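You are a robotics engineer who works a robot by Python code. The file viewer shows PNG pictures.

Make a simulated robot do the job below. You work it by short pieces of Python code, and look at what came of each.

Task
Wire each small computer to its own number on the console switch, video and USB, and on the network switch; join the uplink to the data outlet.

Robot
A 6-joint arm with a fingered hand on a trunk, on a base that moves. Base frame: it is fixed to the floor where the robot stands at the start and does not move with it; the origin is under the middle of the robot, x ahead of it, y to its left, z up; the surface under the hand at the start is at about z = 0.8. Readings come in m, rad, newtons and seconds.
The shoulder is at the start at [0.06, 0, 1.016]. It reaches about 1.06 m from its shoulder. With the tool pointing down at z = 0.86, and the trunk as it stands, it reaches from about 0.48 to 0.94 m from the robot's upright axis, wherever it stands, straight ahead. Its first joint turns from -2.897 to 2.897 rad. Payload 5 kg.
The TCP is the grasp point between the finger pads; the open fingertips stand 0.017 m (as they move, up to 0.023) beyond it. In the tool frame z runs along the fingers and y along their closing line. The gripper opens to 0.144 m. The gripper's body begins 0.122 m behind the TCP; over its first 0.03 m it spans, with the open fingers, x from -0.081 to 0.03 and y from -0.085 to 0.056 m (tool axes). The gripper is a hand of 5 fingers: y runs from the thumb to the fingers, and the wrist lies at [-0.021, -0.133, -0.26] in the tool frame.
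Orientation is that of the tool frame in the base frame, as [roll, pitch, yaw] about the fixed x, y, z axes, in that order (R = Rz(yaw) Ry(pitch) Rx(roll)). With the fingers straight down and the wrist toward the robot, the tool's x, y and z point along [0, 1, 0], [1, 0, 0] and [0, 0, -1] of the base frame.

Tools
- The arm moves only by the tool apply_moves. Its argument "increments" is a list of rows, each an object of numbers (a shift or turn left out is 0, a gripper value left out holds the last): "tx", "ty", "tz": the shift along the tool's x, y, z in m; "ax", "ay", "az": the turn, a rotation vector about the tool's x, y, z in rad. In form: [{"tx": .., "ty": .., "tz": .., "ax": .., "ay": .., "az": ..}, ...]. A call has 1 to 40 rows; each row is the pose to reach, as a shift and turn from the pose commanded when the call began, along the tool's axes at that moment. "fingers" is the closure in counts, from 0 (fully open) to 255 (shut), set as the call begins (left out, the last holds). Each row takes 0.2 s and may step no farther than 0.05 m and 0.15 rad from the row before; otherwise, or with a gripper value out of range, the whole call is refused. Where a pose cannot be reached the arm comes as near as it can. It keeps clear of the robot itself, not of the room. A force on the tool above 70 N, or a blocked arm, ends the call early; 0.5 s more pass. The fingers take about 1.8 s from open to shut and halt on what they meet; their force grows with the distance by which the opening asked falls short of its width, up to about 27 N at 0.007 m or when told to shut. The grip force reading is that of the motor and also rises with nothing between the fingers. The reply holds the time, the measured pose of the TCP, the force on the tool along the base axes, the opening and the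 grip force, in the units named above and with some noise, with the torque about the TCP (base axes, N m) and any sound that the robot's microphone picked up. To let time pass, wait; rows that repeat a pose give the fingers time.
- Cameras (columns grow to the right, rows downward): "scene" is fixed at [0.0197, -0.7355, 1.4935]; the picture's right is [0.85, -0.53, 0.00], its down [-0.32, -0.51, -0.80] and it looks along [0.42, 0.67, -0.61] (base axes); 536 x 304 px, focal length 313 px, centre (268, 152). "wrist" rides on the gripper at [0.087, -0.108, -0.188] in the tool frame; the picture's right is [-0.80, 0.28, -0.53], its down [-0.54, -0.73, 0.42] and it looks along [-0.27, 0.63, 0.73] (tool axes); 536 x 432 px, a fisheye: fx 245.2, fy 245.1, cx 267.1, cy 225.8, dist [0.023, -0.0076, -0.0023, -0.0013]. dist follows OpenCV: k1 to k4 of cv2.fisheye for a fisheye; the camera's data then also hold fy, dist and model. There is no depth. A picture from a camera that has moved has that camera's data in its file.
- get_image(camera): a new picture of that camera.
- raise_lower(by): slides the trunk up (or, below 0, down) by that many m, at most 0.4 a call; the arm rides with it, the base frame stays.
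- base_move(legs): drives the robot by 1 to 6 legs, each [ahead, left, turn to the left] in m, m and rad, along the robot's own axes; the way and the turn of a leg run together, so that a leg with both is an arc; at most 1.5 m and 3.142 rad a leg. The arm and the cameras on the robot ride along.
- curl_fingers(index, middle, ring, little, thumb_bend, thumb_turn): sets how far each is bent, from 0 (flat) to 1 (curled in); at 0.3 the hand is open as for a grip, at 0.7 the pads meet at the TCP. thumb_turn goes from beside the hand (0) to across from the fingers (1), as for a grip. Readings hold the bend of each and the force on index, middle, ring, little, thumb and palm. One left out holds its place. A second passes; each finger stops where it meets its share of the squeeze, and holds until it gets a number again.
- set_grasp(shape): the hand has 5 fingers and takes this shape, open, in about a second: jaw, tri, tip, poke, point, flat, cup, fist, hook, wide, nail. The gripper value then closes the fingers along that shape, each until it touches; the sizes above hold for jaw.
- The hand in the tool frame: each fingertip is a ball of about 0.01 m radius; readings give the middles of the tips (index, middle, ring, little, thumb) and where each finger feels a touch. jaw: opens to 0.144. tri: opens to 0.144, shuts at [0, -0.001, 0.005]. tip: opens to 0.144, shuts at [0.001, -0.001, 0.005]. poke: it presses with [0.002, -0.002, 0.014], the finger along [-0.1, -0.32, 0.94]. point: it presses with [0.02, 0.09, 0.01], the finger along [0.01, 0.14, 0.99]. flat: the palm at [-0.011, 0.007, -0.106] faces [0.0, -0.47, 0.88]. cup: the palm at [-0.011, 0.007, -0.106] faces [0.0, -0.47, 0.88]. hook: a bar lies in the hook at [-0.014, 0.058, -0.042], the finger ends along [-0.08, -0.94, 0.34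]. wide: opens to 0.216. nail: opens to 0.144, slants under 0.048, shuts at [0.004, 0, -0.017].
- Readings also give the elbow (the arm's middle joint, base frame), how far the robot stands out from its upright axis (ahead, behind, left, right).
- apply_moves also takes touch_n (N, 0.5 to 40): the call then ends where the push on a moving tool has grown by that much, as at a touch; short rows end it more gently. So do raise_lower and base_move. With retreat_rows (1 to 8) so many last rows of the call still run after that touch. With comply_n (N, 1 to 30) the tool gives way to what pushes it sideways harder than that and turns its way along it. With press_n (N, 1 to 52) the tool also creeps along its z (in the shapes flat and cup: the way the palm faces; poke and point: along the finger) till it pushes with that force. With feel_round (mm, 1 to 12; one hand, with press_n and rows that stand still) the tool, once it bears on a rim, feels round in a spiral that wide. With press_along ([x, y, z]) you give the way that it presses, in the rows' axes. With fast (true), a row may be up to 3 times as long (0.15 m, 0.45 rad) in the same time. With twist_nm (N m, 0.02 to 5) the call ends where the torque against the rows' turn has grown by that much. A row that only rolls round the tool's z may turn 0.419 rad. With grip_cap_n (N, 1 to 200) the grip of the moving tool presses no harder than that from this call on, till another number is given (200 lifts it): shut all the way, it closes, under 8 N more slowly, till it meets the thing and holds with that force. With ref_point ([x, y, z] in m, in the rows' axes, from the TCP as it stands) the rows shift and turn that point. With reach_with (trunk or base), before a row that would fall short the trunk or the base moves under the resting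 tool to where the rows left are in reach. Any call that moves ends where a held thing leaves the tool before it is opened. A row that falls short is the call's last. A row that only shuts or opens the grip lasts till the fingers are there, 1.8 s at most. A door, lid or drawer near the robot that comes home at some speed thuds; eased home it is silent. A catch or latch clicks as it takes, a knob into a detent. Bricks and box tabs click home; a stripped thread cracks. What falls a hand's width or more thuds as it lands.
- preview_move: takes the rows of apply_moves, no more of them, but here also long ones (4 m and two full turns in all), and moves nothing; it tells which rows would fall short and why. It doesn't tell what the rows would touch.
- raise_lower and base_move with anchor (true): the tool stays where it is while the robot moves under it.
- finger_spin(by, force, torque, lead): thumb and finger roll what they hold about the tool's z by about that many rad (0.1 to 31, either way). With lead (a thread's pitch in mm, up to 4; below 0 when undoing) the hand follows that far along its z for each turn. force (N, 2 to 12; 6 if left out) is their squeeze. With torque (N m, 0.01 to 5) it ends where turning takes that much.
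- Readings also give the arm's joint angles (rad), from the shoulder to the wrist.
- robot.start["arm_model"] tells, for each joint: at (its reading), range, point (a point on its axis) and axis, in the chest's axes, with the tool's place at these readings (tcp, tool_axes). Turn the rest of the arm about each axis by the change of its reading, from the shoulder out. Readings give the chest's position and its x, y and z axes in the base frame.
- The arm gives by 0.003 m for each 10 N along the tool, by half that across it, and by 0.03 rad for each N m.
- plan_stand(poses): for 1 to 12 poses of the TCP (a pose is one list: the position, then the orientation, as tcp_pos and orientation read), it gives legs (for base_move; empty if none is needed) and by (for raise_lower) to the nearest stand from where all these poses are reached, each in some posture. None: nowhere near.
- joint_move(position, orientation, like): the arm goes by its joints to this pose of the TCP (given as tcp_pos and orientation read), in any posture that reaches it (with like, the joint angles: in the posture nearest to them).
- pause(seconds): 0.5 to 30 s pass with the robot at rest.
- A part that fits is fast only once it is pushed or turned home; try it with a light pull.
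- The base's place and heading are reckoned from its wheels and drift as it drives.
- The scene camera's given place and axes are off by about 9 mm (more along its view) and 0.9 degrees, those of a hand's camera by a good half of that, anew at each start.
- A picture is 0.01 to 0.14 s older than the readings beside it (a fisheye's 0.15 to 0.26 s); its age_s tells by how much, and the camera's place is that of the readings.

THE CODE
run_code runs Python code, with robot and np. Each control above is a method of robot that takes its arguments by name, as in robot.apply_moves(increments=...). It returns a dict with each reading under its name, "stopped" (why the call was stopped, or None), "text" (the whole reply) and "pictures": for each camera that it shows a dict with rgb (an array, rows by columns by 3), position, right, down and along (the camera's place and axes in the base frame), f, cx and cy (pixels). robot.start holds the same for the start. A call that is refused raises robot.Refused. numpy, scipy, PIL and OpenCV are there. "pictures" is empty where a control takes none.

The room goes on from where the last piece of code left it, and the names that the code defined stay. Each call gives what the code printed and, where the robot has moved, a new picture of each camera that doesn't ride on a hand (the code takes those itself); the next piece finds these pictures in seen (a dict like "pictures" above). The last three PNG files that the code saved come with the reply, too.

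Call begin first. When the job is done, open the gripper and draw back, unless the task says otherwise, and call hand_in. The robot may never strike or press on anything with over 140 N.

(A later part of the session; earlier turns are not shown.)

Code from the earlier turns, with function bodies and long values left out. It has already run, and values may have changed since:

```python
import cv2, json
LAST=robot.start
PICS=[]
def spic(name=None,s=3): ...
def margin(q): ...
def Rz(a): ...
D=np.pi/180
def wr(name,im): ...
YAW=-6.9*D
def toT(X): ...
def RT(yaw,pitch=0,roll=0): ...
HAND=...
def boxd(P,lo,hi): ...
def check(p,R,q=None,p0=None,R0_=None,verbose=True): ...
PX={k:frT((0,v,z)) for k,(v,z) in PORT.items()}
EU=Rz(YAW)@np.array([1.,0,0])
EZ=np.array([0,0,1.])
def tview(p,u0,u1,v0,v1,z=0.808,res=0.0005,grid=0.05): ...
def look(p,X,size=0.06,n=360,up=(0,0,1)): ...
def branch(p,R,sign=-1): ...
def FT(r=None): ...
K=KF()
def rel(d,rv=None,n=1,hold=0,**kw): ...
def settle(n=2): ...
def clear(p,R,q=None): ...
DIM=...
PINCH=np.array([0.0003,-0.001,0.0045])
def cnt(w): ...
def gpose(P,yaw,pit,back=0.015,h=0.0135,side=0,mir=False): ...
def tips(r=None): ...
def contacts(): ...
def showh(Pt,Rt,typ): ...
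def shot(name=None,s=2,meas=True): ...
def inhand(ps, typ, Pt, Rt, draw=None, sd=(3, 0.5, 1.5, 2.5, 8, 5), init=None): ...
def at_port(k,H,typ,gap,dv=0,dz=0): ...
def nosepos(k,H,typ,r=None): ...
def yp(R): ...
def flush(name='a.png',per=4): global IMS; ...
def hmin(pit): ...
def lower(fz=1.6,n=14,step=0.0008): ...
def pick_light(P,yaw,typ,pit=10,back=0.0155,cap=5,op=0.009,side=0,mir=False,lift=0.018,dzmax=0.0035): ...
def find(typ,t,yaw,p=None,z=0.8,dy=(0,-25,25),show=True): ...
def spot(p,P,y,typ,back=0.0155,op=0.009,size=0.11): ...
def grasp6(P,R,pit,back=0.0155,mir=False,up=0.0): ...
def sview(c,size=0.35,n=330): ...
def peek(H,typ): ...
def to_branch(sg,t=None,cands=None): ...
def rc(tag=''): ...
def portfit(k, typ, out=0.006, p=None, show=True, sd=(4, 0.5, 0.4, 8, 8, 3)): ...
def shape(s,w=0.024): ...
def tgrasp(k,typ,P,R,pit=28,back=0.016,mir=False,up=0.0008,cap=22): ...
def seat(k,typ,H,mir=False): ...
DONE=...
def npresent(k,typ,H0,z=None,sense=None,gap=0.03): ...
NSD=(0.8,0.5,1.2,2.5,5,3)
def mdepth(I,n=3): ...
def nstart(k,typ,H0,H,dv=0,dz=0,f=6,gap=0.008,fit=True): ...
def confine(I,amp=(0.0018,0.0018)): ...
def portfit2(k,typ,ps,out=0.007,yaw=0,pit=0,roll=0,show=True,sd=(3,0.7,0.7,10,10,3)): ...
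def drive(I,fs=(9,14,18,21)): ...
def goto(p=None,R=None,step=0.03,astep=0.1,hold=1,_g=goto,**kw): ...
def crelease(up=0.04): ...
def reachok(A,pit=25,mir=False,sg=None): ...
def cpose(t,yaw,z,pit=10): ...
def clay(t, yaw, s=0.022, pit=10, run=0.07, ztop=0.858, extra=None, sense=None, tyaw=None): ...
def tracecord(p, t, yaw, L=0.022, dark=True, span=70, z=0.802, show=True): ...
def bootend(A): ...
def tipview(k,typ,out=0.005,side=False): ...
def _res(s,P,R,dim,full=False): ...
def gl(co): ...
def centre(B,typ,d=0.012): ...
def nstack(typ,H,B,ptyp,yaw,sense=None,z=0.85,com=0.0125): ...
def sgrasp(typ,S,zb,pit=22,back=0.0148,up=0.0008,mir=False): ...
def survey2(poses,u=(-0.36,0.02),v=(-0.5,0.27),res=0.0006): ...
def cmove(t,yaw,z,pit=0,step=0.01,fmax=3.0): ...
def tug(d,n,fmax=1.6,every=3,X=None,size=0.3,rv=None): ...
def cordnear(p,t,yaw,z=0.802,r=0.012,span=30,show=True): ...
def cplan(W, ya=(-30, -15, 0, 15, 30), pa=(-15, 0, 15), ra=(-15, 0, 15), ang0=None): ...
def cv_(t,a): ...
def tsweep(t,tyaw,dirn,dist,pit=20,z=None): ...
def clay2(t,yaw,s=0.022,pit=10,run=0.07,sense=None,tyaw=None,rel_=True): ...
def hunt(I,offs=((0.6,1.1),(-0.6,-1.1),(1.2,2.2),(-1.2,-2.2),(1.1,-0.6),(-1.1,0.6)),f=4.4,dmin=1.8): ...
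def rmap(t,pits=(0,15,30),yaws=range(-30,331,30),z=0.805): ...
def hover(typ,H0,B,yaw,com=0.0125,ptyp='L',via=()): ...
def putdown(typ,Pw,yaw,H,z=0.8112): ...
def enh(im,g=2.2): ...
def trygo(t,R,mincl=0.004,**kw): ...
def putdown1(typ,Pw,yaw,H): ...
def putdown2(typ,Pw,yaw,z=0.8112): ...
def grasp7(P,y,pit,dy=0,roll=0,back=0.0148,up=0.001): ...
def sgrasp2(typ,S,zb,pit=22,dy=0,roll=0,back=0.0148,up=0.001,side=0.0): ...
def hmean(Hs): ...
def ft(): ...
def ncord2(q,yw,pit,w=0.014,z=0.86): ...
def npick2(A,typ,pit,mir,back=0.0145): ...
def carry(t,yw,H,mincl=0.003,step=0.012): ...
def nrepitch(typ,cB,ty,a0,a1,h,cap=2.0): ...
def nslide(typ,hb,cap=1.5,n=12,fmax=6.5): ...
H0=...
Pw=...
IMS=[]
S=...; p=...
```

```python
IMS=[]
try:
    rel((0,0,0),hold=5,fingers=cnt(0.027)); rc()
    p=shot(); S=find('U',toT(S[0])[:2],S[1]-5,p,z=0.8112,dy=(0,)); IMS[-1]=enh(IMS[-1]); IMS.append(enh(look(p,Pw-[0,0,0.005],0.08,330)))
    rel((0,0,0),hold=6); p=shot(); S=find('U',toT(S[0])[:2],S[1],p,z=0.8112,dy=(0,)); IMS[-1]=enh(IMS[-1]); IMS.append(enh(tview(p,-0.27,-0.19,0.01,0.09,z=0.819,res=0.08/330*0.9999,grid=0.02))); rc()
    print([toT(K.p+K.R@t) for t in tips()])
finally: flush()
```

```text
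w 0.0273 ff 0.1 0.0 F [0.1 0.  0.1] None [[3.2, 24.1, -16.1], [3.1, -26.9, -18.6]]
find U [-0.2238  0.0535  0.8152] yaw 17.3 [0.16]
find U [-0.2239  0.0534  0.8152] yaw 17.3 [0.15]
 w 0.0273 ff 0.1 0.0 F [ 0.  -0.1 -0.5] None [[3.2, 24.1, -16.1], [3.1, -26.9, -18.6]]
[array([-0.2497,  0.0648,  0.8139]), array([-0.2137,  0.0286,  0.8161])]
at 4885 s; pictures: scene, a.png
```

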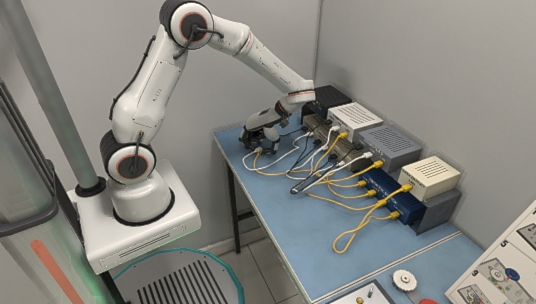

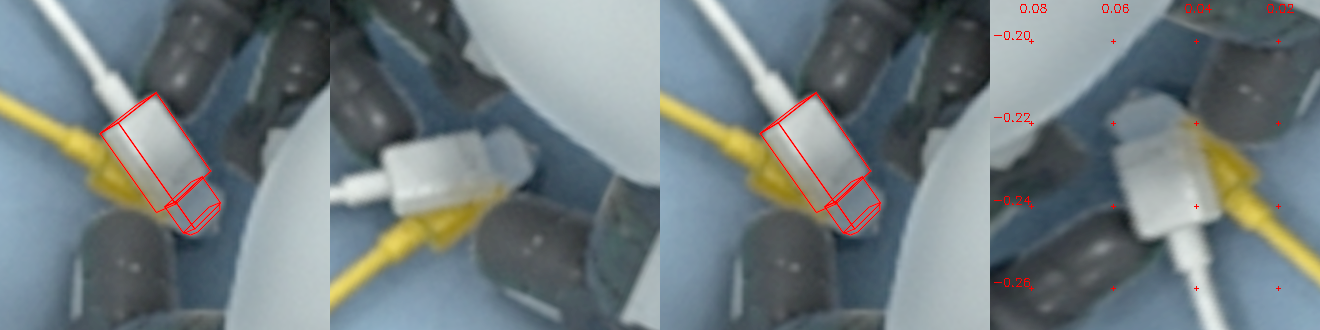

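```python
IMS=[]
try:
    rel((0,0,0),hold=5,fingers=cnt(0.035)); rel((0,0,0),hold=3)
    p=shot(); S2=find('U',toT(S[0])[:2],S[1],p,z=0.8112,dy=(0,)); IMS[-1]=enh(IMS[-1])
    assert abs(S2[1]-S[1])<3, 'still turning'
    S=S2; rel((0,0,0.025),n=5); rel((0,0,0.04),n=3); shape('tip',DIM['U'][1]+0.011)
    p=shot(); S=find('U',toT(S[0])[:2],S[1],p,z=0.8112,dy=(0,)); IMS[-1]=enh(IMS[-1]); sview(toT(S[0]),0.1)
    for pit in (15,25,35):
        g,Rp=grasp6(S[0],Rz(YAW+S[1]*D),pit,back=0.015,up=0.0015,mir=True); qq=branch(g,Rp,-1); print(pit,np.round(qq,2),round(margin(qq),2),clear(g,Rp,qq),hmin(-pit))
finally: flush()
```

```text
find U [-0.2238  0.0533  0.8152] yaw 16.9 [0.18]
find U [-0.2232  0.0535  0.8152] yaw 16.7 [0.18]
15 [ 0.15  0.17  0.    2.24 -1.94 -1.11  0.84] 0.33 {'table': np.float64(0.007), 'dev': np.float64(0.19), 'wall': np.float64(0.156), 'back': np.float64(0.319)} 0.015230226880734464
25 [ 0.19  0.1   0.    2.37 -1.78 -1.03  0.53] 0.19 {'table': np.float64(0.007), 'dev': np.float64(0.206), 'wall': np.float64(0.16), 'back': np.float64(0.339)} 0.01612671151375484
35 [ 0.23  0.06  0.    2.49 -1.57 -1.01  0.19] 0.07 {'table': np.float64(0.007), 'dev': np.float64(0.222), 'wall': np.float64(0.162), 'back': np.float64(0.355)} 0.016916038802031907
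at 4897 s; pictures: scene, a.png
```

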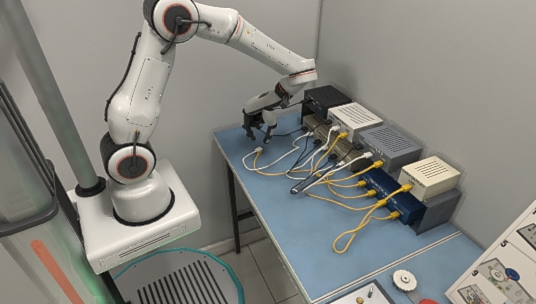

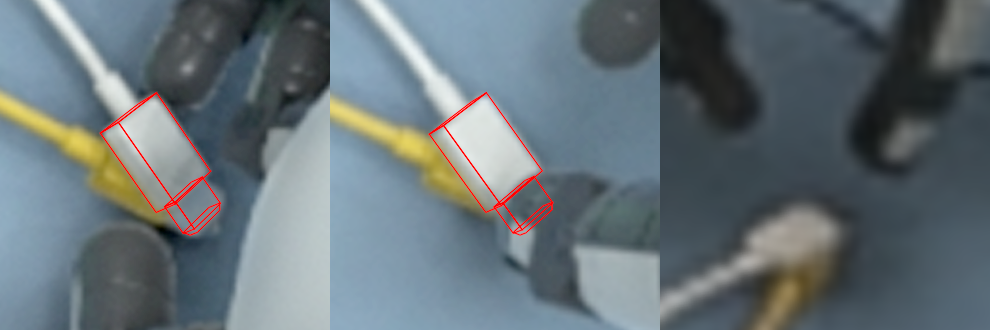

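```python
IMS=[]
try:
    g,Rp=grasp6(S[0],Rz(YAW+S[1]*D),20,back=0.015,up=0.0015,mir=True)
    goto(g+[0,0,0.03],Rp,step=0.01,astep=0.06,fingers=cnt(0.027)); settle(1); p=shot()
    S=find('U',toT(S[0])[:2],S[1],p,z=0.8112,dy=(0,)); IMS[-1]=enh(IMS[-1])
    im=enh(tview(p,-0.27,-0.2,0.01,0.08,z=0.8112,res=0.07/660*0.9999,grid=0.01))
    def pxl(t): return (int((0.08-t[1])/0.07*660),int((-0.2-t[0])/0.07*660))
    t=toT(S[0])[:2]; e=np.array([np.cos(S[1]*D),np.sin(S[1]*D)]); n=np.array([-e[1],e[0]])
    cv2.polylines(im,[np.array([pxl(t-e*a+n*b) for a,b in ((0,.00785),(0,-.00785),(.0238,-.00785),(.0238,.00785))])],True,(0,255,0),1)
    for bk in (0.011,0.015):
        for sg in (-1,1): cv2.circle(im,pxl(t-e*bk+n*sg*0.0165),int(0.007/0.07*660),(255,0,0),1)
    wr('t.png',im); print(PINCH,tips())
finally: flush()
```

```text
find U [-0.223   0.0544  0.8152] yaw 18.0 [0.1]
[ 0.0003 -0.001   0.0045] [[-0.0006  0.0246  0.0052]
 [-0.0004 -0.0244  0.0036]]
at 4901 s; pictures: scene, t.png, a.png
```

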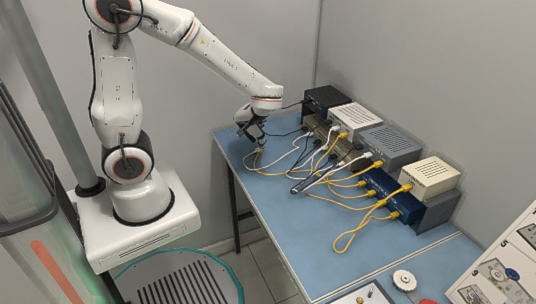

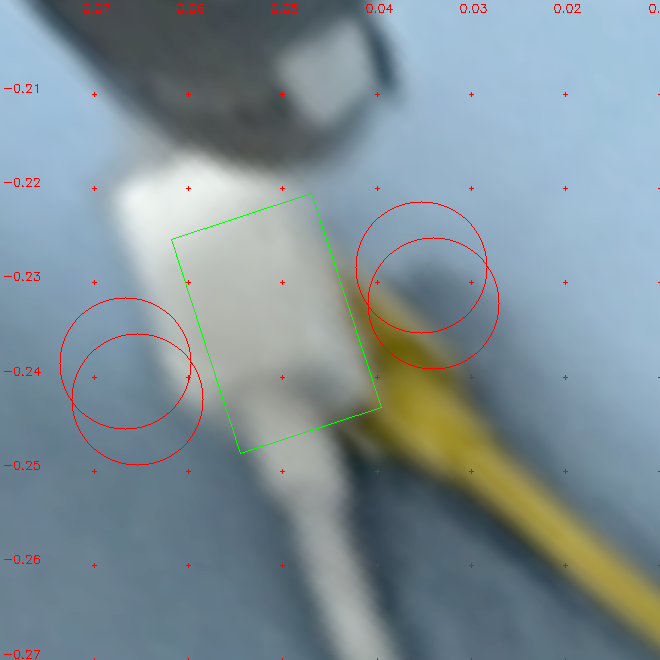

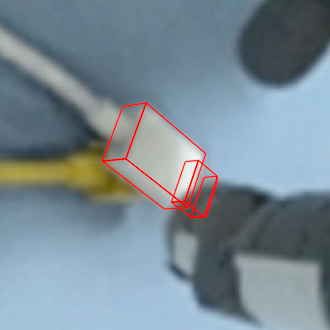

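```python
IMS=[]
try:
    H0=tgrasp(None,'U',S[0],Rz(YAW+S[1]*D),pit=20,back=0.015,up=0.0015,mir=True,cap=8)
    if contacts() is None: raise RuntimeError('no grip')
    IMS.append(enh(look(shot(),S[0]-EU*0.01,0.07,330)))
    rel((0,0,0.012),n=3); rel((0,0,0),hold=4,fingers=255,grip_cap_n=21); rc('firm')
    p=shot(); H=inhand([p],'U',*H0,IMS,sd=NSD); showh(*H,'U'); IMS[-1]=enh(IMS[-1]); IMS.append(enh(look(p,S[0]-EU*0.01,0.09,330))); sview(toT(S[0]),0.1)
finally: flush()
```

```text
tgrasp w 0.0123 ff 7.6 7.5 F [ 0.1 -0.2  0.3] [[0.8, -8.7, -1.3], [-0.1, 8.7, -0.4]] [[0.0, 15.7, 6.2], [0.0, -17.4, 4.0]]
  nose [-21.7  -1.2  14.1] roll 180.0 yaw 0.0 pitch 160.0 contacts in plug [[-15.3, 8.2, 1.0], [-14.9, -7.5, 2.5]]
firm w 0.0115 ff 18.9 18.9 F [-0.2  0.1 -0.3] [[-2.1, -6.2, -0.4], [0.2, 7.4, 0.3]] [[2.7, 14.2, 5.8], [-0.2, -16.1, 4.1]]
  nose [-22.4   0.1  12.6] roll -179.9 yaw -0.4 pitch 162.7 contacts in plug [[-15.3, 8.1, 0.8], [-14.7, -7.6, 1.9]]
at 4912 s; pictures: scene, a.png
```

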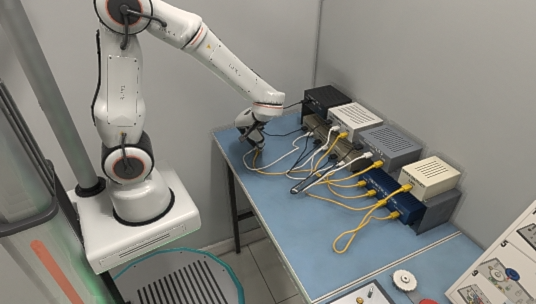

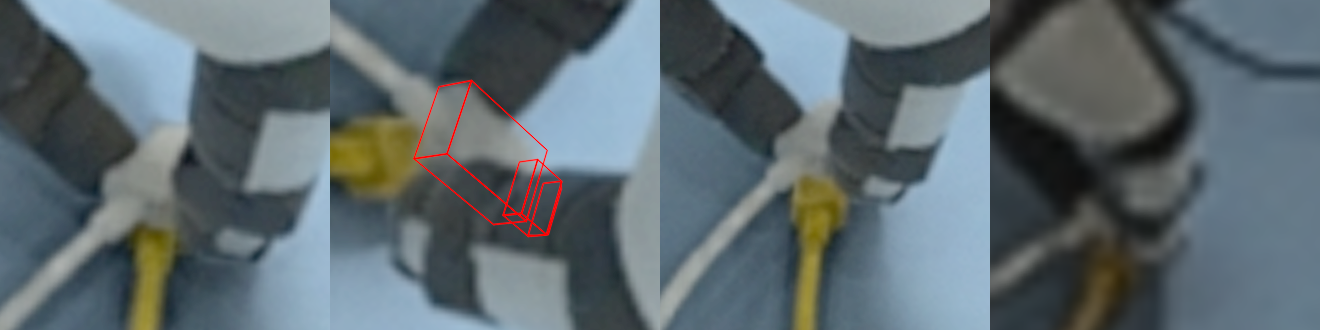

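```python
IMS=[]
try:
    carry((-0.21,0.05,0.87),12,H); rc(); sview((-0.18,0.0,0.85),0.4)
    carry((-0.15,0.055,0.92),3,H); settle(1); Hs=[]
    for i in range(2):
        p=shot(); H1=inhand([p],'U',*H0,IMS,sd=(0.8,0.5,1.0,2.0,6,2.5)); showh(*H1,'U'); IMS[-1]=enh(IMS[-1]); Hs.append(H1)
        if i==0: carry((-0.07,0.068,0.933),0,H); settle(1)
    rc(); sview((-0.14,0.02,0.87),0.4)
    H=hmean(Hs); g,Rp=at_port('C1U',H,'U',-0.009,0,0); P=toT(g+HAND[:,:3]@Rp.T); d=boxd(P,(0,-0.48,0.8),(0.2,0.16,0.968))-HAND[:,3]; print(yp(Rp),np.round(np.sort(d)[:4],3))
finally: flush()
```

```text
w 0.0115 ff 18.8 18.8 F [ 0.1  0.2 -0.2] [[-2.1, -7.1, -0.7], [-0.1, 8.9, 0.3]] [[2.7, 14.2, 5.8], [-0.2, -16.1, 4.1]]
  nose [-22.1   0.3  14. ] roll 179.8 yaw -1.5 pitch 160.7 contacts in plug [[-14.9, 8.6, 1.4], [-15.1, -8.1, 2.0]]
  nose [-20.9   0.1  15.3] roll 179.9 yaw -0.2 pitch 158.2 contacts in plug [[-14.6, 8.5, 1.6], [-15.7, -8.0, 2.6]]
 w 0.0098 ff 19.4 19.4 F [-0.3 -0.1  0.2] [[-1.2, -5.9, -1.1], [0.0, 7.9, 0.0]] [[1.7, 14.4, 6.2], [1.1, -15.9, 3.8]]
(np.float64(179.1490158163965), np.float64(-20.569667926633525)) [0.005 0.006 0.011 0.014]
at 4921 s; pictures: scene, a.png
```

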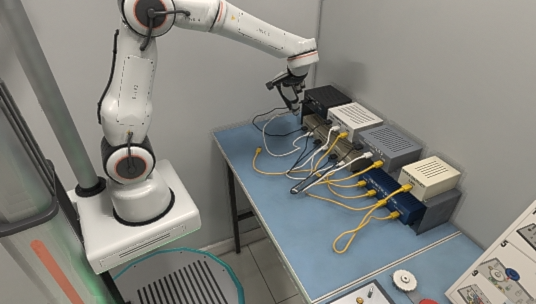

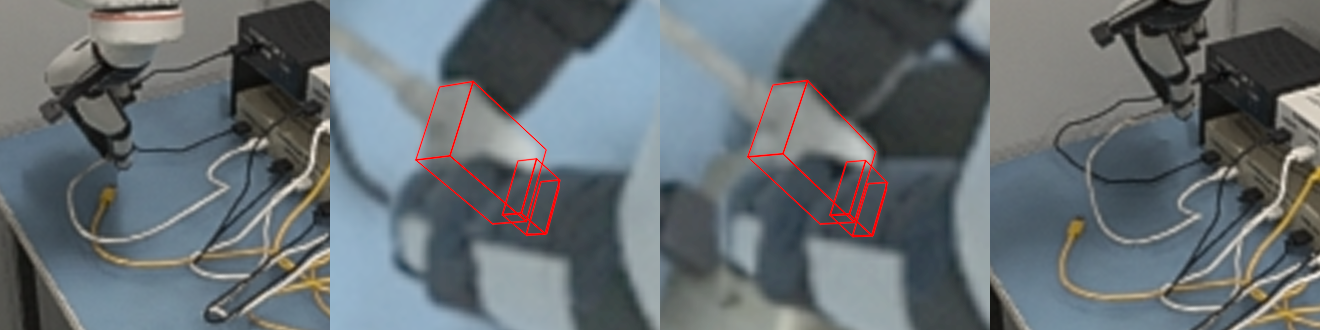

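```python
IMS=[]
try:
    H=hmean(Hs+[H0,Hs[0]]); showh(*H,'U')
    g,Rp=at_port('C1U',H,'U',0.02,0,0); check(g,Rp); goto(g,Rp,step=0.012,astep=0.06); settle(1)
    I=nstart('C1U','U',H,H,gap=0.006,fit=False,f=4); IMS[-1]=enh(IMS[-1]); print(LAST['finger forces'],LAST['touch']); sview(toT(PX['C1U'])+[-0.015,0,0.0],0.12)
finally: flush()
```

```text
nose [-21.7  -0.1  14.3] roll 179.9 yaw -0.8 pitch 159.9 contacts in plug [[-14.9, 9.0, 1.1], [-16.2, -7.5, 2.0]]
q [ 0.09  0.32  0.    1.72 -2.01 -1.07  1.32] margin 0.78 jump 0.03 err 0.0000 {'table': 0.124, 'dev': 0.034, 'wall': 0.128, 'back': 0.131}
 x [-0.5  0.   0. ] a [0. 0. 0.] F [0.5 0.  0.2] d -0.3 ff 19.7 19.6
 x [0.7 0.  0. ] a [0. 0. 0.] F [-0.8 -0.5 -0.4] d 0.3 ff 19.4 19.9
 x [1.9 0.  0. ] a [0. 0. 0.] F [-1.6 -0.5 -0.2] d 1.2 ff 19.9 19.9
 x [3. 0. 0.] a [0. 0. 0.] F [-3.3  0.   0.4] d 1.5 ff 20.1 20.0
nose [2.9 0.5 0.5]
 w 0.0104 ff 20.2 20.0 F [-3.4  0.2 -0.2] [[-0.1, -5.6, 0.0], [0.6, 8.7, 0.1]] [[1.1, 13.9, 5.0], [0.7, -17.0, 3.9]]
[20.2, 0.1, 0.0, 0.0, 20.0, 0.0] [[0.001, 0.0083, 0.005], None, None, None, [0.0013, -0.0083, 0.004]]
at 4930 s; pictures: scene, a.png
```

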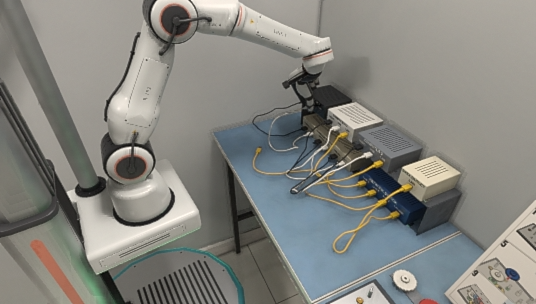

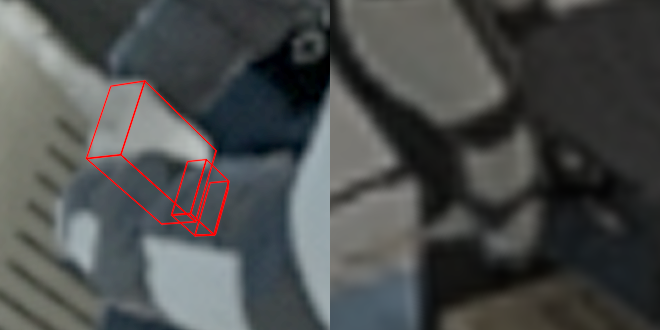

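```python
IMS=[]
try:
    print(confine(I,amp=(0.0016,0.0016))); I.say(); I.press(5); peek(H,'U'); IMS[-1]=enh(IMS[-1]); rc()
    H1=inhand([PICS[-1]],'U',*H,IMS,sd=(0.8,0.5,1.0,2.0,8,3)); showh(*H1,'U'); IMS[-1]=enh(IMS[-1])
finally: flush()
```

```text
probe x [3.  1.6 0. ] a [0. 0. 0.] F [-1.6 -1.3 -0.2] d 2.3 ff 19.1 20.4
probe x [ 3.  -1.6  0. ] a [0. 0. 0.] F [-1.6  0.2 -0.2] d 2.3 ff 18.8 19.8
probe x [ 3.  -1.   1.6] a [0. 0. 0.] F [-2.   0.4 -0.8] d 2.1 ff 21.3 20.3
probe x [ 3.  -1.  -1.6] a [0. 0. 0.] F [-3.1  1.1  0.4] d 1.6 ff 21.6 20.5
[np.float64(1.545512599178186), np.float64(1.23)]
 x [ 3.  -1.  -0.5] a [0. 0. 0.] F [-3.1  2.2 -0.1] d 1.6 ff 21.2 19.4
 x [ 3.9 -0.5 -0.5] a [0. 0. 0.] F [-4.1  1.4  0. ] d 2.0 ff 21.1 19.4
 x [ 4.3 -0.1 -0.5] a [0. 0. 0.] F [-4.3  1.5  0.6] d 2.3 ff 21.0 19.4
 x [ 4.6  0.4 -0.5] a [0. 0. 0.] F [-4.7  1.3  0.6] d 2.5 ff 20.9 19.7
 w 0.0105 ff 20.9 19.7 F [-4.9  1.4 -0. ] [[0.6, -5.5, -0.5], [0.8, 8.1, -0.4]] [[0.7, 13.3, 4.8], [0.3, -17.4, 4.5]]
  nose [-20.6  -0.3  15.1] roll 179.8 yaw -1.4 pitch 158.2 contacts in plug [[-15.1, 8.7, 1.9], [-15.5, -8.4, 2.1]]
at 4938 s; pictures: scene, a.png
```

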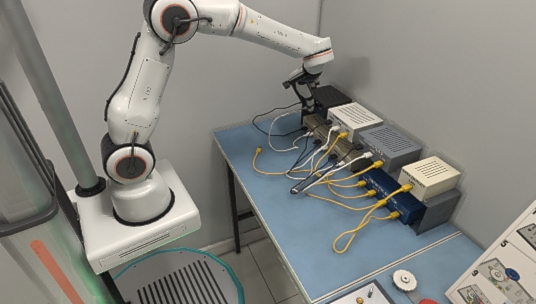

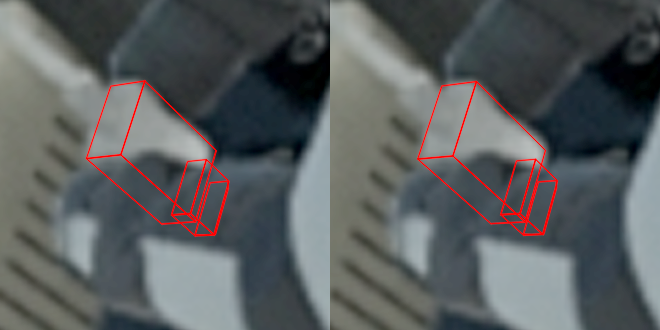

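```python
IMS=[]
try:
    I.x[1]=0.0012; I.go(); I.say(); I.x[1]=0.002; I.go(); I.say(); I.x[1]=0.0012; I.x[2]=0.0005; I.go(); I.say()
    I.press(6); print(confine(I,amp=(0.0014,0.0014))); I.say(); I.press(7); peek(H,'U'); IMS[-1]=enh(IMS[-1]); rc()
finally: flush()
```

```text
x [ 4.6  1.2 -0.5] a [0. 0. 0.] F [-5.2  0.8  0.1] d 2.2 ff 20.6 20.1
 x [ 4.6  2.  -0.5] a [0. 0. 0.] F [-4.3 -0.5  0.4] d 2.7 ff 19.7 20.4
 x [4.6 1.2 0.5] a [0. 0. 0.] F [-4.2  0.4 -0.3] d 2.7 ff 20.1 19.9
 x [5.4 1.2 0.5] a [0. 0. 0.] F [-5.6  0.  -0. ] d 2.9 ff 19.4 20.8
probe x [5.4 2.6 0.5] a [0. 0. 0.] F [-3.2 -3.5  0.4] d 4.0 ff 17.9 21.6
probe x [ 5.4 -0.2  0.5] a [0. 0. 0.] F [-3.8 -0.7 -0.4] d 3.7 ff 19.5 19.5
probe x [5.4 0.2 1.9] a [0. 0. 0.] F [-3.4 -1.  -0.6] d 3.9 ff 19.8 20.2
probe x [ 5.4  0.2 -0.9] a [0. 0. 0.] F [-3.3 -0.1  1. ] d 3.9 ff 20.1 20.9
[np.float64(2.727797434722179), np.float64(1.5699999999999998)]
 x [5.4 0.2 0.9] a [0. 0. 0.] F [-2.9  0.2 -0.2] d 4.1 ff 20.8 20.2
 x [6.5 0.2 0.9] a [0. 0. 0.] F [-3.2  0.2  0.3] d 5.1 ff 20.5 20.5
 x [7.6 0.2 0.9] a [0. 0. 0.] F [-5.   0.2  0.1] d 5.4 ff 20.7 20.7
 x [8.5 0.2 0.9] a [0. 0. 0.] F [-6.5  0.8  0.2] d 5.6 ff 21.0 20.5
 w 0.0101 ff 21.1 20.6 F [-6.7  0.   0.6] [[0.2, -6.7, -0.9], [1.3, 7.3, 0.7]] [[4.4, 14.0, 6.5], [2.8, -16.6, 4.1]]
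at 4948 s; pictures: scene, a.png
```

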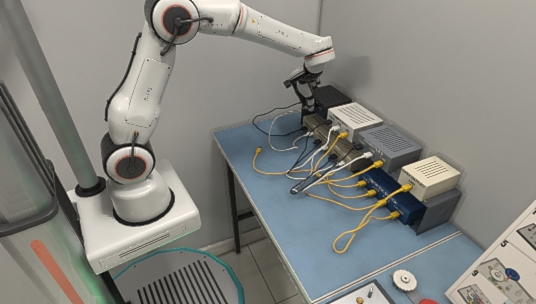

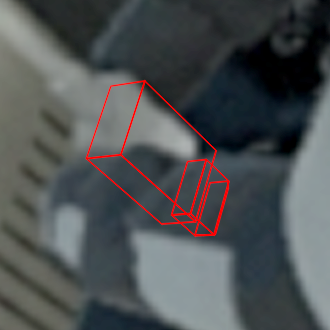

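```python
IMS=[]
try:
    for i in range(2):
        p=shot(); H1=inhand([p],'U',*H,IMS,sd=(1.2,0.5,1.0,2.0,10,4)); showh(*H1,'U'); IMS[-1]=enh(IMS[-1]); print('nose in port frame',np.round(nosepos('C1U',H1,'U'),1))
    portfit('C1U','U',out=0.005,p=p); IMS[-1]=enh(IMS[-1])
    IMS.append(np.clip(look(p,PX['C1U']-EU*0.012,0.06,330).astype(float)*2,0,255).astype(np.uint8)); sview(toT(PX['C1U'])+[-0.015,0,0.0],0.08)
finally: flush(per=5)
```

```text
nose [-17.8   0.2  16.5] roll 179.8 yaw -2.0 pitch 155.8 contacts in plug [[-16.0, 7.7, -0.0], [-16.9, -8.4, 2.7]]
nose in port frame [ 4.5  0.9 -2.1]
  nose [-17.9   0.1  16.3] roll 179.8 yaw -1.8 pitch 156.1 contacts in plug [[-16.3, 7.9, 1.0], [-16.3, -8.6, 1.9]]
nose in port frame [ 4.4  0.8 -1.9]
portfit C1U gap 6.9 [0.2 0.1] ypr [-0.4  2.  -0.2] [np.float64(0.11)]
at 4949 s; pictures: scene, a.png
```

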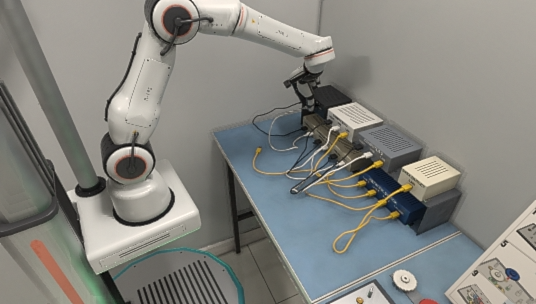

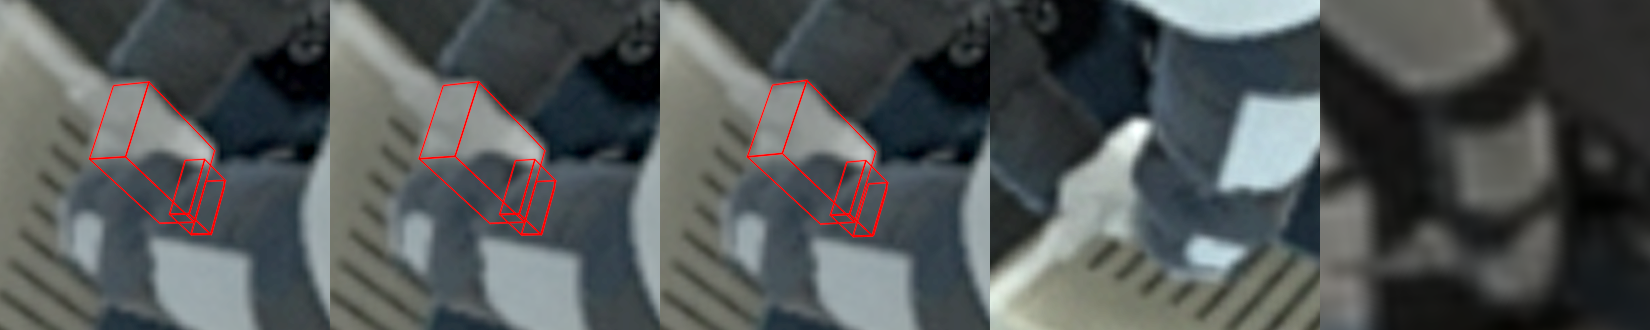

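```python
IMS=[]
try:
    I.x[2]=0.0002; I.go(); I.say(); I.press(9); sn=drive(I,fs=(12,15)); print(sn,LAST['finger forces']); rc()
    if sn: seat('C1U','U',I.H); DONE.append('C1U')
    IMS=[enh(i) for i in IMS]; sview(toT(PX['C1U'])+[-0.015,0,0.0],0.15)
finally: flush()
```

```text
x [8.5 0.2 0.2] a [0. 0. 0.] F [-5.7 -0.1  0.8] d 5.9 ff 20.9 20.8
 x [9.6 0.2 0.5] a [0. 0. 0.] F [-7.4  0.1  0.6] d 6.3 ff 21.1 20.8
 x [10.3  0.2  0.5] a [0. 0. 0.] F [-7.2  0.2  0.7] d 7.1 ff 21.1 20.7
 x [11.1  0.2  0.7] a [0. 0. 0.] F [-9.5  0.6  0.3] d 6.9 ff 21.6 20.7
drive [9.4 1.1 1.6] x [13.7  0.9  0.9] a [0. 0. 0.] F [-12.2   1.3   1.2] d 8.2 ff 21.2 20.8
HEARD ['heard: snap']
drive [14.   1.8  1. ] x [16.   1.6  1.5] a [0. 0. 0.] F [-9.6  0.4  0.8] d 11.7 ff 20.9 21.3
True [20.9, 0.1, 0.1, 0.0, 21.3, 0.0]
 w 0.0103 ff 20.9 21.3 F [-9.6  0.4  0.8] [[0.4, -7.5, -0.4], [-1.0, 7.9, 1.5]] [[4.4, 14.0, 6.5], [4.9, -17.1, 3.2]]
home [13.1  0.6  0.6] [-12.4  -0.4   0.5] []
pull [11.7 -1.2  1.8] [ 3.6 -1.   0.1]
portfit C1U gap 0.1 [0.3 0. ] ypr [ 0.5  0.1 -0.8] [np.float64(0.105)]
at 4966 s; pictures: scene, a.png
```

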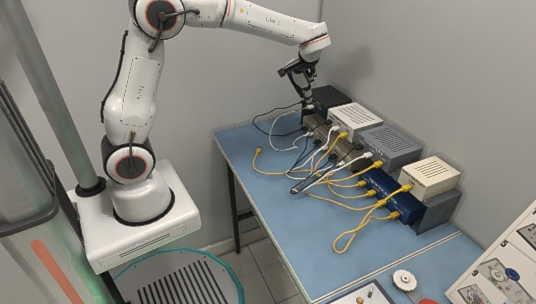

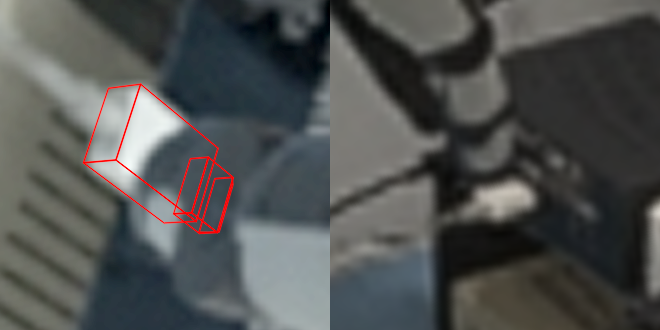

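```python
IMS=[]
try:
    rel((-0.04,0,0.025),n=4)
    assert trygo((-0.17,0.06,0.96),RT(210,-10)); settle(1); p=shot()
    wr('t.png',enh(tview(p,-0.36,-0.0,-0.22,0.22,res=0.0006)))
    s=spic(); wr('s.png',cv2.resize(s['rgb'][80:250,220:420],None,fx=5,fy=5,interpolation=cv2.INTER_CUBIC))
    A=find('L',(-0.222,0.056),47,p)
finally: flush()
```

```text
find L [-0.2248  0.0636  0.8056] yaw 47.8 [0.06]
at 4971 s; pictures: scene, t.png, s.png, a.png
```

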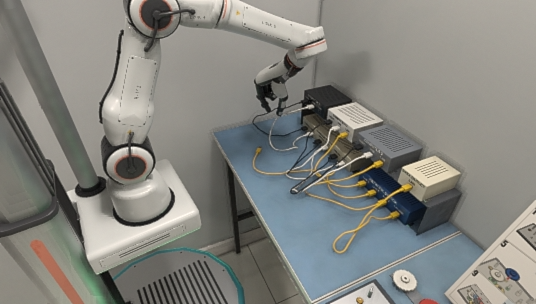

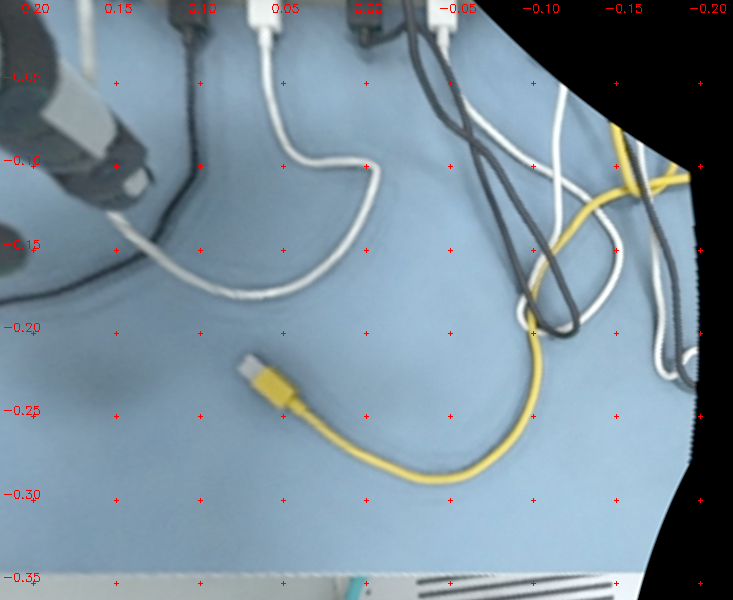

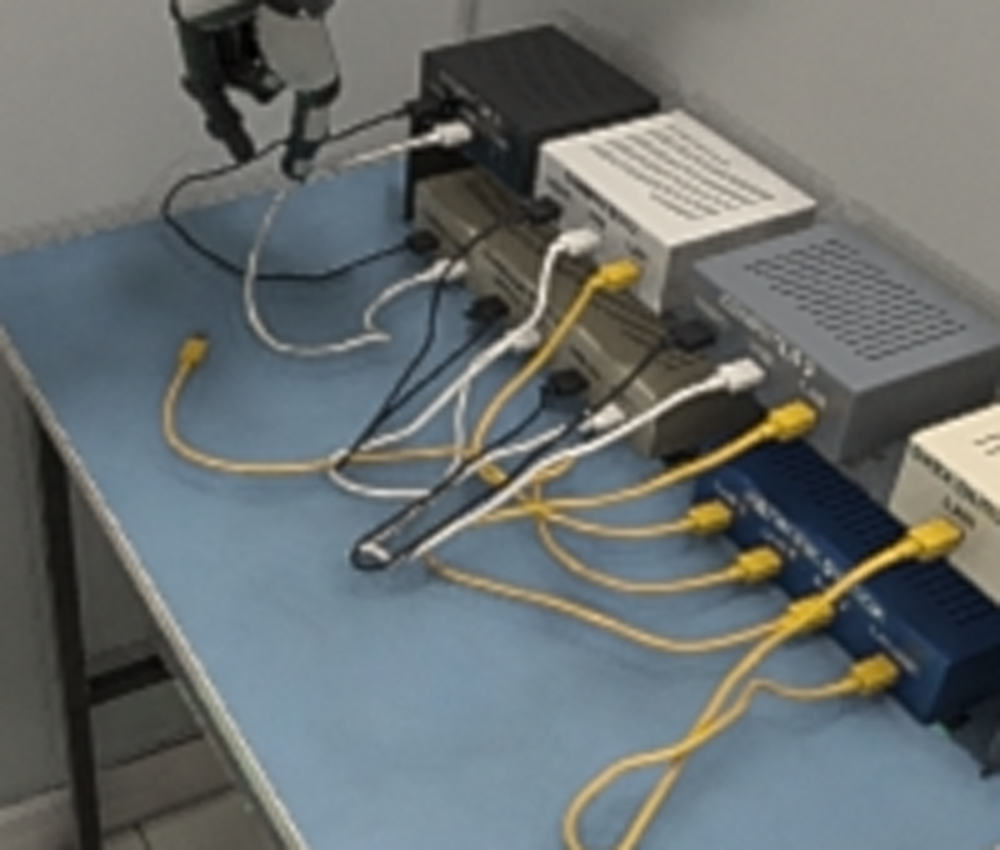

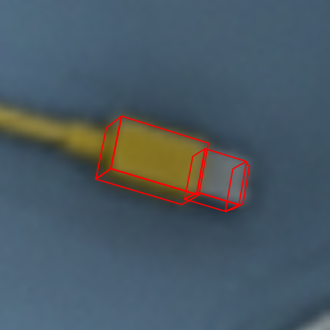

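```python
print(A[1])
for mir in (False,True):
  for pit in ((5,11,18) if not mir else (-11,0,10,20)):
    g,Rp=gpose(A[0],A[1],pit,back=0.016,h=hmin(-pit if mir else pit),mir=mir)
    for sg in (-1,1):
        qq=branch(g,Rp,sg)
        if qq is not None: cl=clear(g,Rp,qq); print('pick',mir,pit,sg,np.round(qq,2),round(margin(qq),2),cl['wall'],cl['dev'])
for y,pit in ((0,5),(0,11),(0,20),(180,-5),(180,-10),(180,-20)):
    Rp=RT(y,pit); g=PX['C1L']-EU*0.016+EZ*0.004-Rp@PINCH
    for sg in (-1,1):
        qq=branch(g,Rp,sg)
        if qq is not None: cl=clear(g,Rp,qq); print('ins',y,pit,sg,np.round(qq,2),round(margin(qq),2),cl['wall'],cl['dev'])
```

```text
47.75718950898854
pick False 5 -1 [-0.46  0.04  0.    2.42  2.33 -0.84 -0.75] 0.14 0.059 0.183
pick False 5 1 [-0.46  0.04  0.    2.42 -1.25  0.84  1.96] 0.14 0.059 0.183
pick False 11 -1 [-0.44 -0.01  0.    2.5   2.17 -0.73 -0.61] 0.07 0.074 0.187
pick False 11 1 [-0.44 -0.01  0.    2.5  -1.35  0.73  2.15] 0.07 0.074 0.187
pick False 18 -1 [-0.41 -0.06  0.    2.59  1.93 -0.63 -0.39] -0.02 0.093 0.192
pick False 18 1 [-0.41 -0.06  0.    2.59 -1.53  0.63  2.43] -0.02 0.093 0.192
pick True -11 -1 [-0.05  0.56  0.    1.68 -2.2  -1.76  1.36] 0.66 0.115 0.055
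pick True -11 1 [-0.05  0.56  0.    1.68 -0.15  1.76 -2.87] 0.13 0.115 0.062
pick True 0 -1 [ 0.01  0.46  0.    1.82 -2.18 -1.61  1.1 ] 0.68 0.127 0.09
pick True 0 1 [ 0.01  0.46  0.    1.82  0.    1.61 -3.  ] 0.01 0.127 0.093
pick True 10 -1 [ 0.07  0.38  0.    1.94 -2.12 -1.51  0.86] 0.62 0.138 0.119
pick True 10 1 [0.07 0.38 0.   1.94 0.15 1.51 3.13] -0.13 0.138 0.116
pick True 20 -1 [ 0.14  0.32  0.    2.05 -2.03 -1.44  0.61] 0.52 0.151 0.148
pick True 20 1 [0.14 0.32 0.   2.05 0.29 1.44 2.93] 0.07 0.151 0.134
ins 0 5 -1 [-0.26  0.6   0.    1.29  3.07 -1.79 -0.47] -0.21 0.047 0.003
ins 0 5 1 [-0.26  0.6   0.    1.29 -1.18  1.79  1.56] 1.08 0.035 0.003
ins 0 11 -1 [-0.28  0.53  0.    1.41  2.96 -1.65 -0.41] -0.1 0.047 0.006
ins 0 11 1 [-0.28  0.53  0.    1.41 -1.17  1.65  1.74] 1.05 0.035 0.006
ins 0 20 -1 [-0.3   0.44  0.    1.58  2.79 -1.47 -0.29] 0.07 0.047 0.007
ins 0 20 1 [-0.3   0.44  0.    1.58 -1.2   1.47  2.  ] 0.96 0.037 0.007
ins 180 -5 -1 [ 0.17  0.58  0.    1.3  -2.01 -1.52  1.74] 0.85 0.173 0.005
ins 180 -5 1 [ 0.17  0.58  0.    1.3   0.24  1.52 -2.29] 0.71 0.173 0.005
ins 180 -10 -1 [ 0.17  0.52  0.    1.41 -2.03 -1.4   1.6 ] 0.84 0.173 0.007
ins 180 -10 1 [ 0.17  0.52  0.    1.41  0.32  1.4  -2.34] 0.66 0.173 0.007
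ins 180 -20 -1 [ 0.17  0.4   0.    1.6  -2.   -1.18  1.32] 0.86 0.173 0.007
ins 180 -20 1 [ 0.17  0.4   0.    1.6   0.49  1.18 -2.46] 0.54 0.173 0.007
at 4971 s; pictures: none, as the robot has not moved
```

```python
IMS=[]
try:
    rel((-0.01,-0.04,0.04),n=4)
    assert trygo((-0.18,-0.1,1.04),RT(150,10))
    to_branch(1); print(np.round(LAST['joint angles'],2),toT(K.p),yp(K.R))
    g,Rp=gpose(A[0],A[1],9,back=0.016,h=hmin(9))
    check(g+[0,0,0.12],Rp); check(g+[0,0,0.04],Rp,q=branch(g+[0,0,0.12],Rp,1),p0=g+[0,0,0.12],R0_=Rp)
finally: flush()
```

```text
[-0.073, -0.265, 0.0, 2.152, -1.051, 1.122, 1.581] None
[-0.07 -0.26  0.    2.15 -1.05  1.12  1.58] [-0.1598 -0.0997  1.0401] (np.float64(20.049409624163815), np.float64(19.8244011480624))
q [-0.45 -0.24  0.    2.36 -1.07  1.02  1.57] margin 0.21 jump 0.03 err 0.0000 {'table': 0.123, 'dev': 0.159, 'wall': 0.069, 'back': 0.276}
q [-0.45 -0.1   0.    2.45 -1.2   0.84  1.89] margin 0.12 jump 0.06 err 0.0000 {'table': 0.043, 'dev': 0.186, 'wall': 0.069, 'back': 0.319}
at 4982 s; pictures: scene
```

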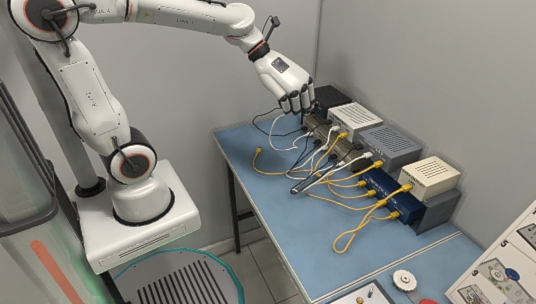

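```python
IMS=[]
try:
    goto(g+[0,0,0.14],Rp,step=0.02,astep=0.08,fingers=cnt(0.024),grip_cap_n=5); goto(g+[0,0,0.03],Rp,step=0.012); settle(1); rc()
    p=shot(); A=find('L',toT(A[0])[:2],A[1],p); spot(p,*A,'L',back=0.016); sview((-0.2,0.07,0.86),0.35); wr('w.png',cv2.resize(p['rgb'],None,fx=2,fy=2,interpolation=cv2.INTER_CUBIC))
finally: flush()
```

```text
w 0.0226 ff 0.0 0.1 F [-0.3  0.3 -0.4] None [[-0.2, 22.7, 6.8], [0.5, -23.4, 5.2]]
find L [-0.2243  0.0638  0.8056] yaw 47.5 [0.05]
at 4988 s; pictures: scene, w.png, a.png
```

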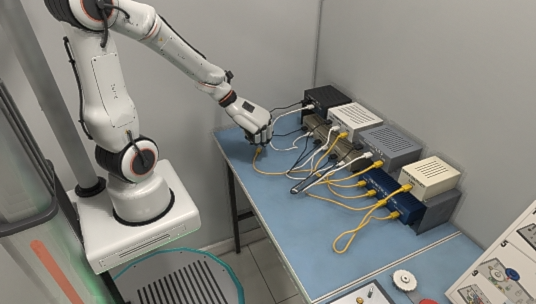

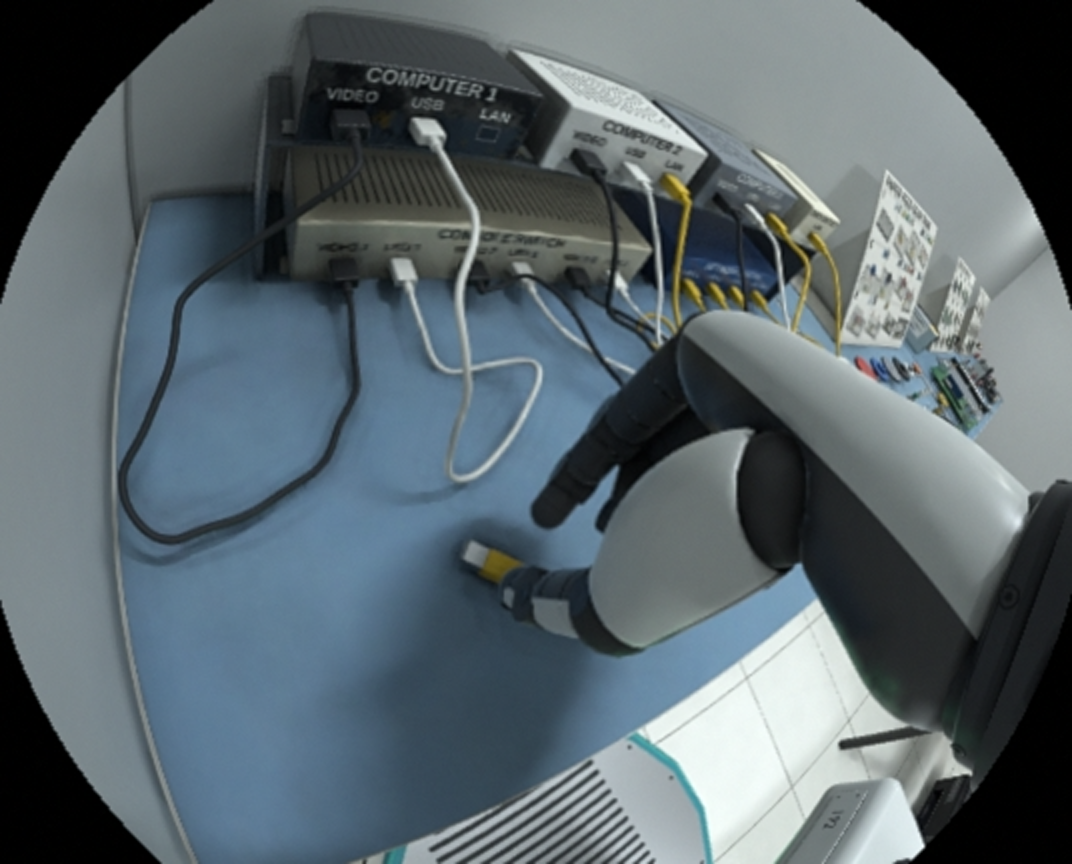

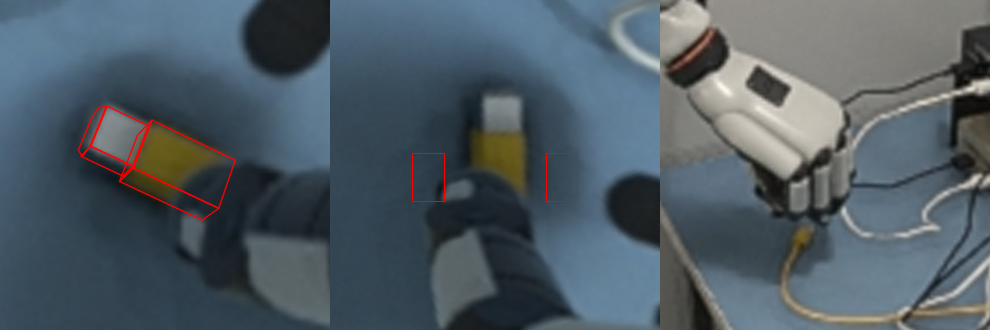

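```python
IMS=[]
try:
    H0=pick_light(*A,'L',pit=10,back=0.0155,cap=5,op=0.009,lift=0.008); rc(); showh(*H0,'L')
    p=shot(); H=inhand([p],'L',*H0,IMS,sd=(1.5,0.5,1.5,3,6,3)); showh(*H,'L'); IMS.append(enh(look(p,K.p+K.R@H[0],0.07,330))); sview(toT(K.p),0.08)
finally: flush()
```

```text
picked dz 0.6 zt 0.8179 f 4.8 w 0.0071 ff 5.4 5.1 [[1.5, 6.1, 7.1], [-0.1, -7.7, 6.8]]
 w 0.0071 ff 5.4 5.1 F [ 0.3 -0.5 -0.3] [[-1.3, -7.4, 1.1], [0.6, 9.5, 2.3]] [[2.8, 13.5, 6.0], [-0.7, -17.2, 4.5]]
  nose [25.6 -0.8 17. ] roll -0.1 yaw -0.0 pitch 10.1 contacts in plug [[-13.4, -6.9, 5.6], [-15.1, 6.9, 5.6]]
  nose [25.3 -2.5 17.3] roll -3.3 yaw 2.6 pitch 9.9 contacts in plug [[-13.7, -7.9, 5.5], [-14.2, 6.7, 6.1]]
at 5001 s; pictures: scene, a.png
```

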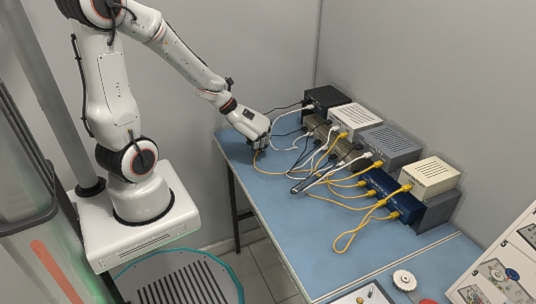

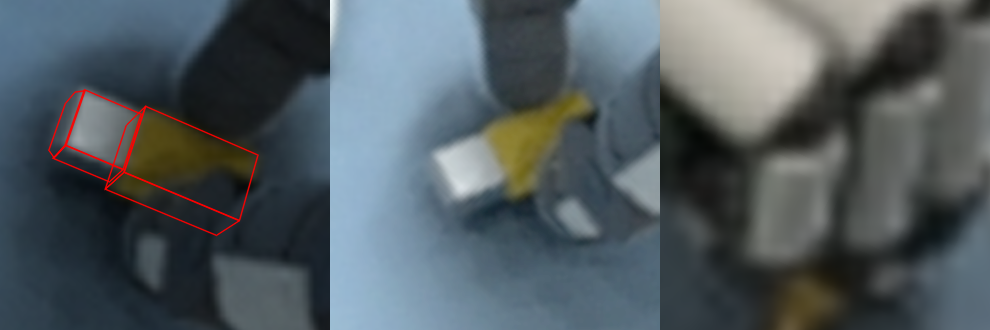

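```python
IMS=[]
try:
    for cap in (5,8,11):
        rel((0,0,0),hold=14,fingers=255,grip_cap_n=cap,meas=False); rc('cap %d'%cap)
        if contacts() is None: break
        p=shot(); H1=inhand([p],'L',*H,IMS,sd=(1.5,0.5,1.5,3,6,3)); showh(*H1,'L')
finally: flush()
```

```text
cap 5 w 0.0071 ff 5.5 5.2 F [-0.  -0.1 -0. ] [[-2.0, -7.2, 0.8], [1.5, 9.0, 3.0]] [[2.8, 13.5, 6.0], [-0.7, -17.2, 4.5]]
  nose [25.2 -2.3 17.6] roll -5.2 yaw 3.6 pitch 9.1 contacts in plug [[-14.5, -7.5, 5.8], [-14.0, 6.0, 6.4]]
cap 8 w 0.0055 ff 4.2 4.1 F [-0.1  0.1 -0.2] [[-1.9, -7.4, 2.6], [0.5, 8.7, 2.5]] [[2.8, 13.5, 6.0], [0.9, -16.9, 5.1]]
  nose [25.8 -2.1 17.5] roll -5.1 yaw 2.8 pitch 9.2 contacts in plug [[-14.3, -7.0, 4.8], [-13.7, 6.4, 6.0]]
cap 11 w 0.0059 ff 5.2 5.1 F [ 0.1 -0.1 -0.1] [[-2.5, -6.8, 3.0], [-0.1, 9.3, 2.7]] [[2.8, 13.5, 6.0], [-0.3, -17.1, 5.1]]
  nose [25.2 -2.5 18.1] roll -4.9 yaw 3.5 pitch 10.6 contacts in plug [[-13.6, -7.8, 4.9], [-13.9, 6.7, 6.4]]
at 5011 s; pictures: scene, a.png
```

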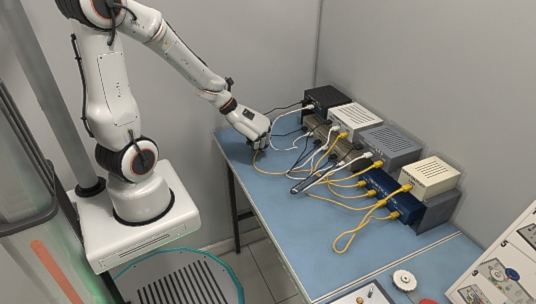

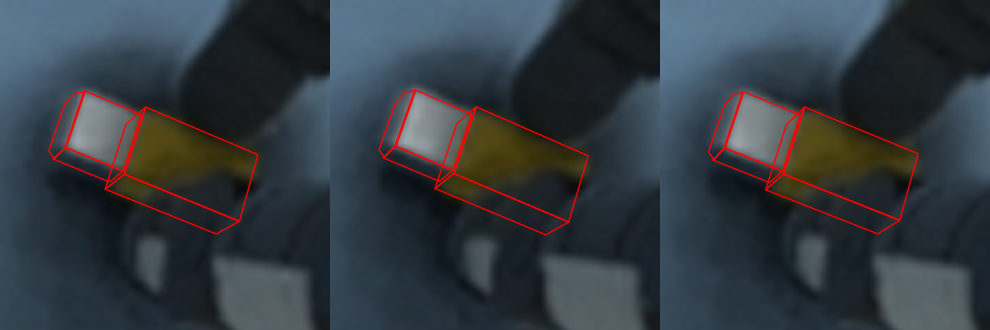

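```python
IMS=[]
try:
    lower(fz=1.5,n=14,step=0.0009); rc('down')
    rel((0,0,0.0003),hold=4,fingers=cnt(0.021),grip_cap_n=5); rel((0,0,0.004),n=2,hold=1); p=shot(); A=find('L',toT(A[0])[:2],A[1],p,dy=(0,))
    for roll in (0,-3,-6):
        R=RT(A[1],9,roll); c=A[0]+Rz(YAW+A[1]*D)@[-0.0155,0,0]; c[2]=0.8+0.0126; g=c-R@PINCH
        goto(g+[0,0,0.003],R,step=0.003,astep=0.04); lower(fz=3,n=8)
        print(roll,'F',np.round(FT(),1),'ff',LAST['finger forces'],'ball h',[round(((K.p+K.R@t)[2]+FT()[2]/2200-0.8)*1e3,1) for t in tips()],'touch',None if LAST['touch'][0] is None else np.round((np.array(LAST['touch'][0])-tips()[0])*1e3,1),None if LAST['touch'][4] is None else np.round((np.array(LAST['touch'][4])-tips()[1])*1e3,1))
        rel((0,0,0.004),n=1)
finally: flush()
```

```text
down w 0.0058 ff 10.2 11.5 F [-1.   0.8  3.9] [[0.2, -6.9, 0.6], [0.9, 7.3, 3.0]] [[1.3, 12.1, 6.3], [-0.7, -16.4, 4.4]]
find L [-0.2246  0.0647  0.8056] yaw 52.2 [0.06]
0 F [-0.   0.4  6. ] ff [0.0, 0.0, 0.0, 0.1, 5.6, 0.0] ball h [np.float64(13.0), np.float64(14.4)] touch None [-8.4 -2.6 11. ]
-3 F [-1.2  0.   3.5] ff [0.0, 0.1, 0.1, 0.0, 3.8, 0.1] ball h [np.float64(14.2), np.float64(13.7)] touch None [-9.3 -1.7 12.2]
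-6 F [-0.3  0.7  3.4] ff [0.0, 0.0, 0.0, 0.0, 2.7, 0.0] ball h [np.float64(17.0), np.float64(13.9)] touch None [-9.3 -1.5 12. ]
at 5034 s; pictures: scene, a.png
```

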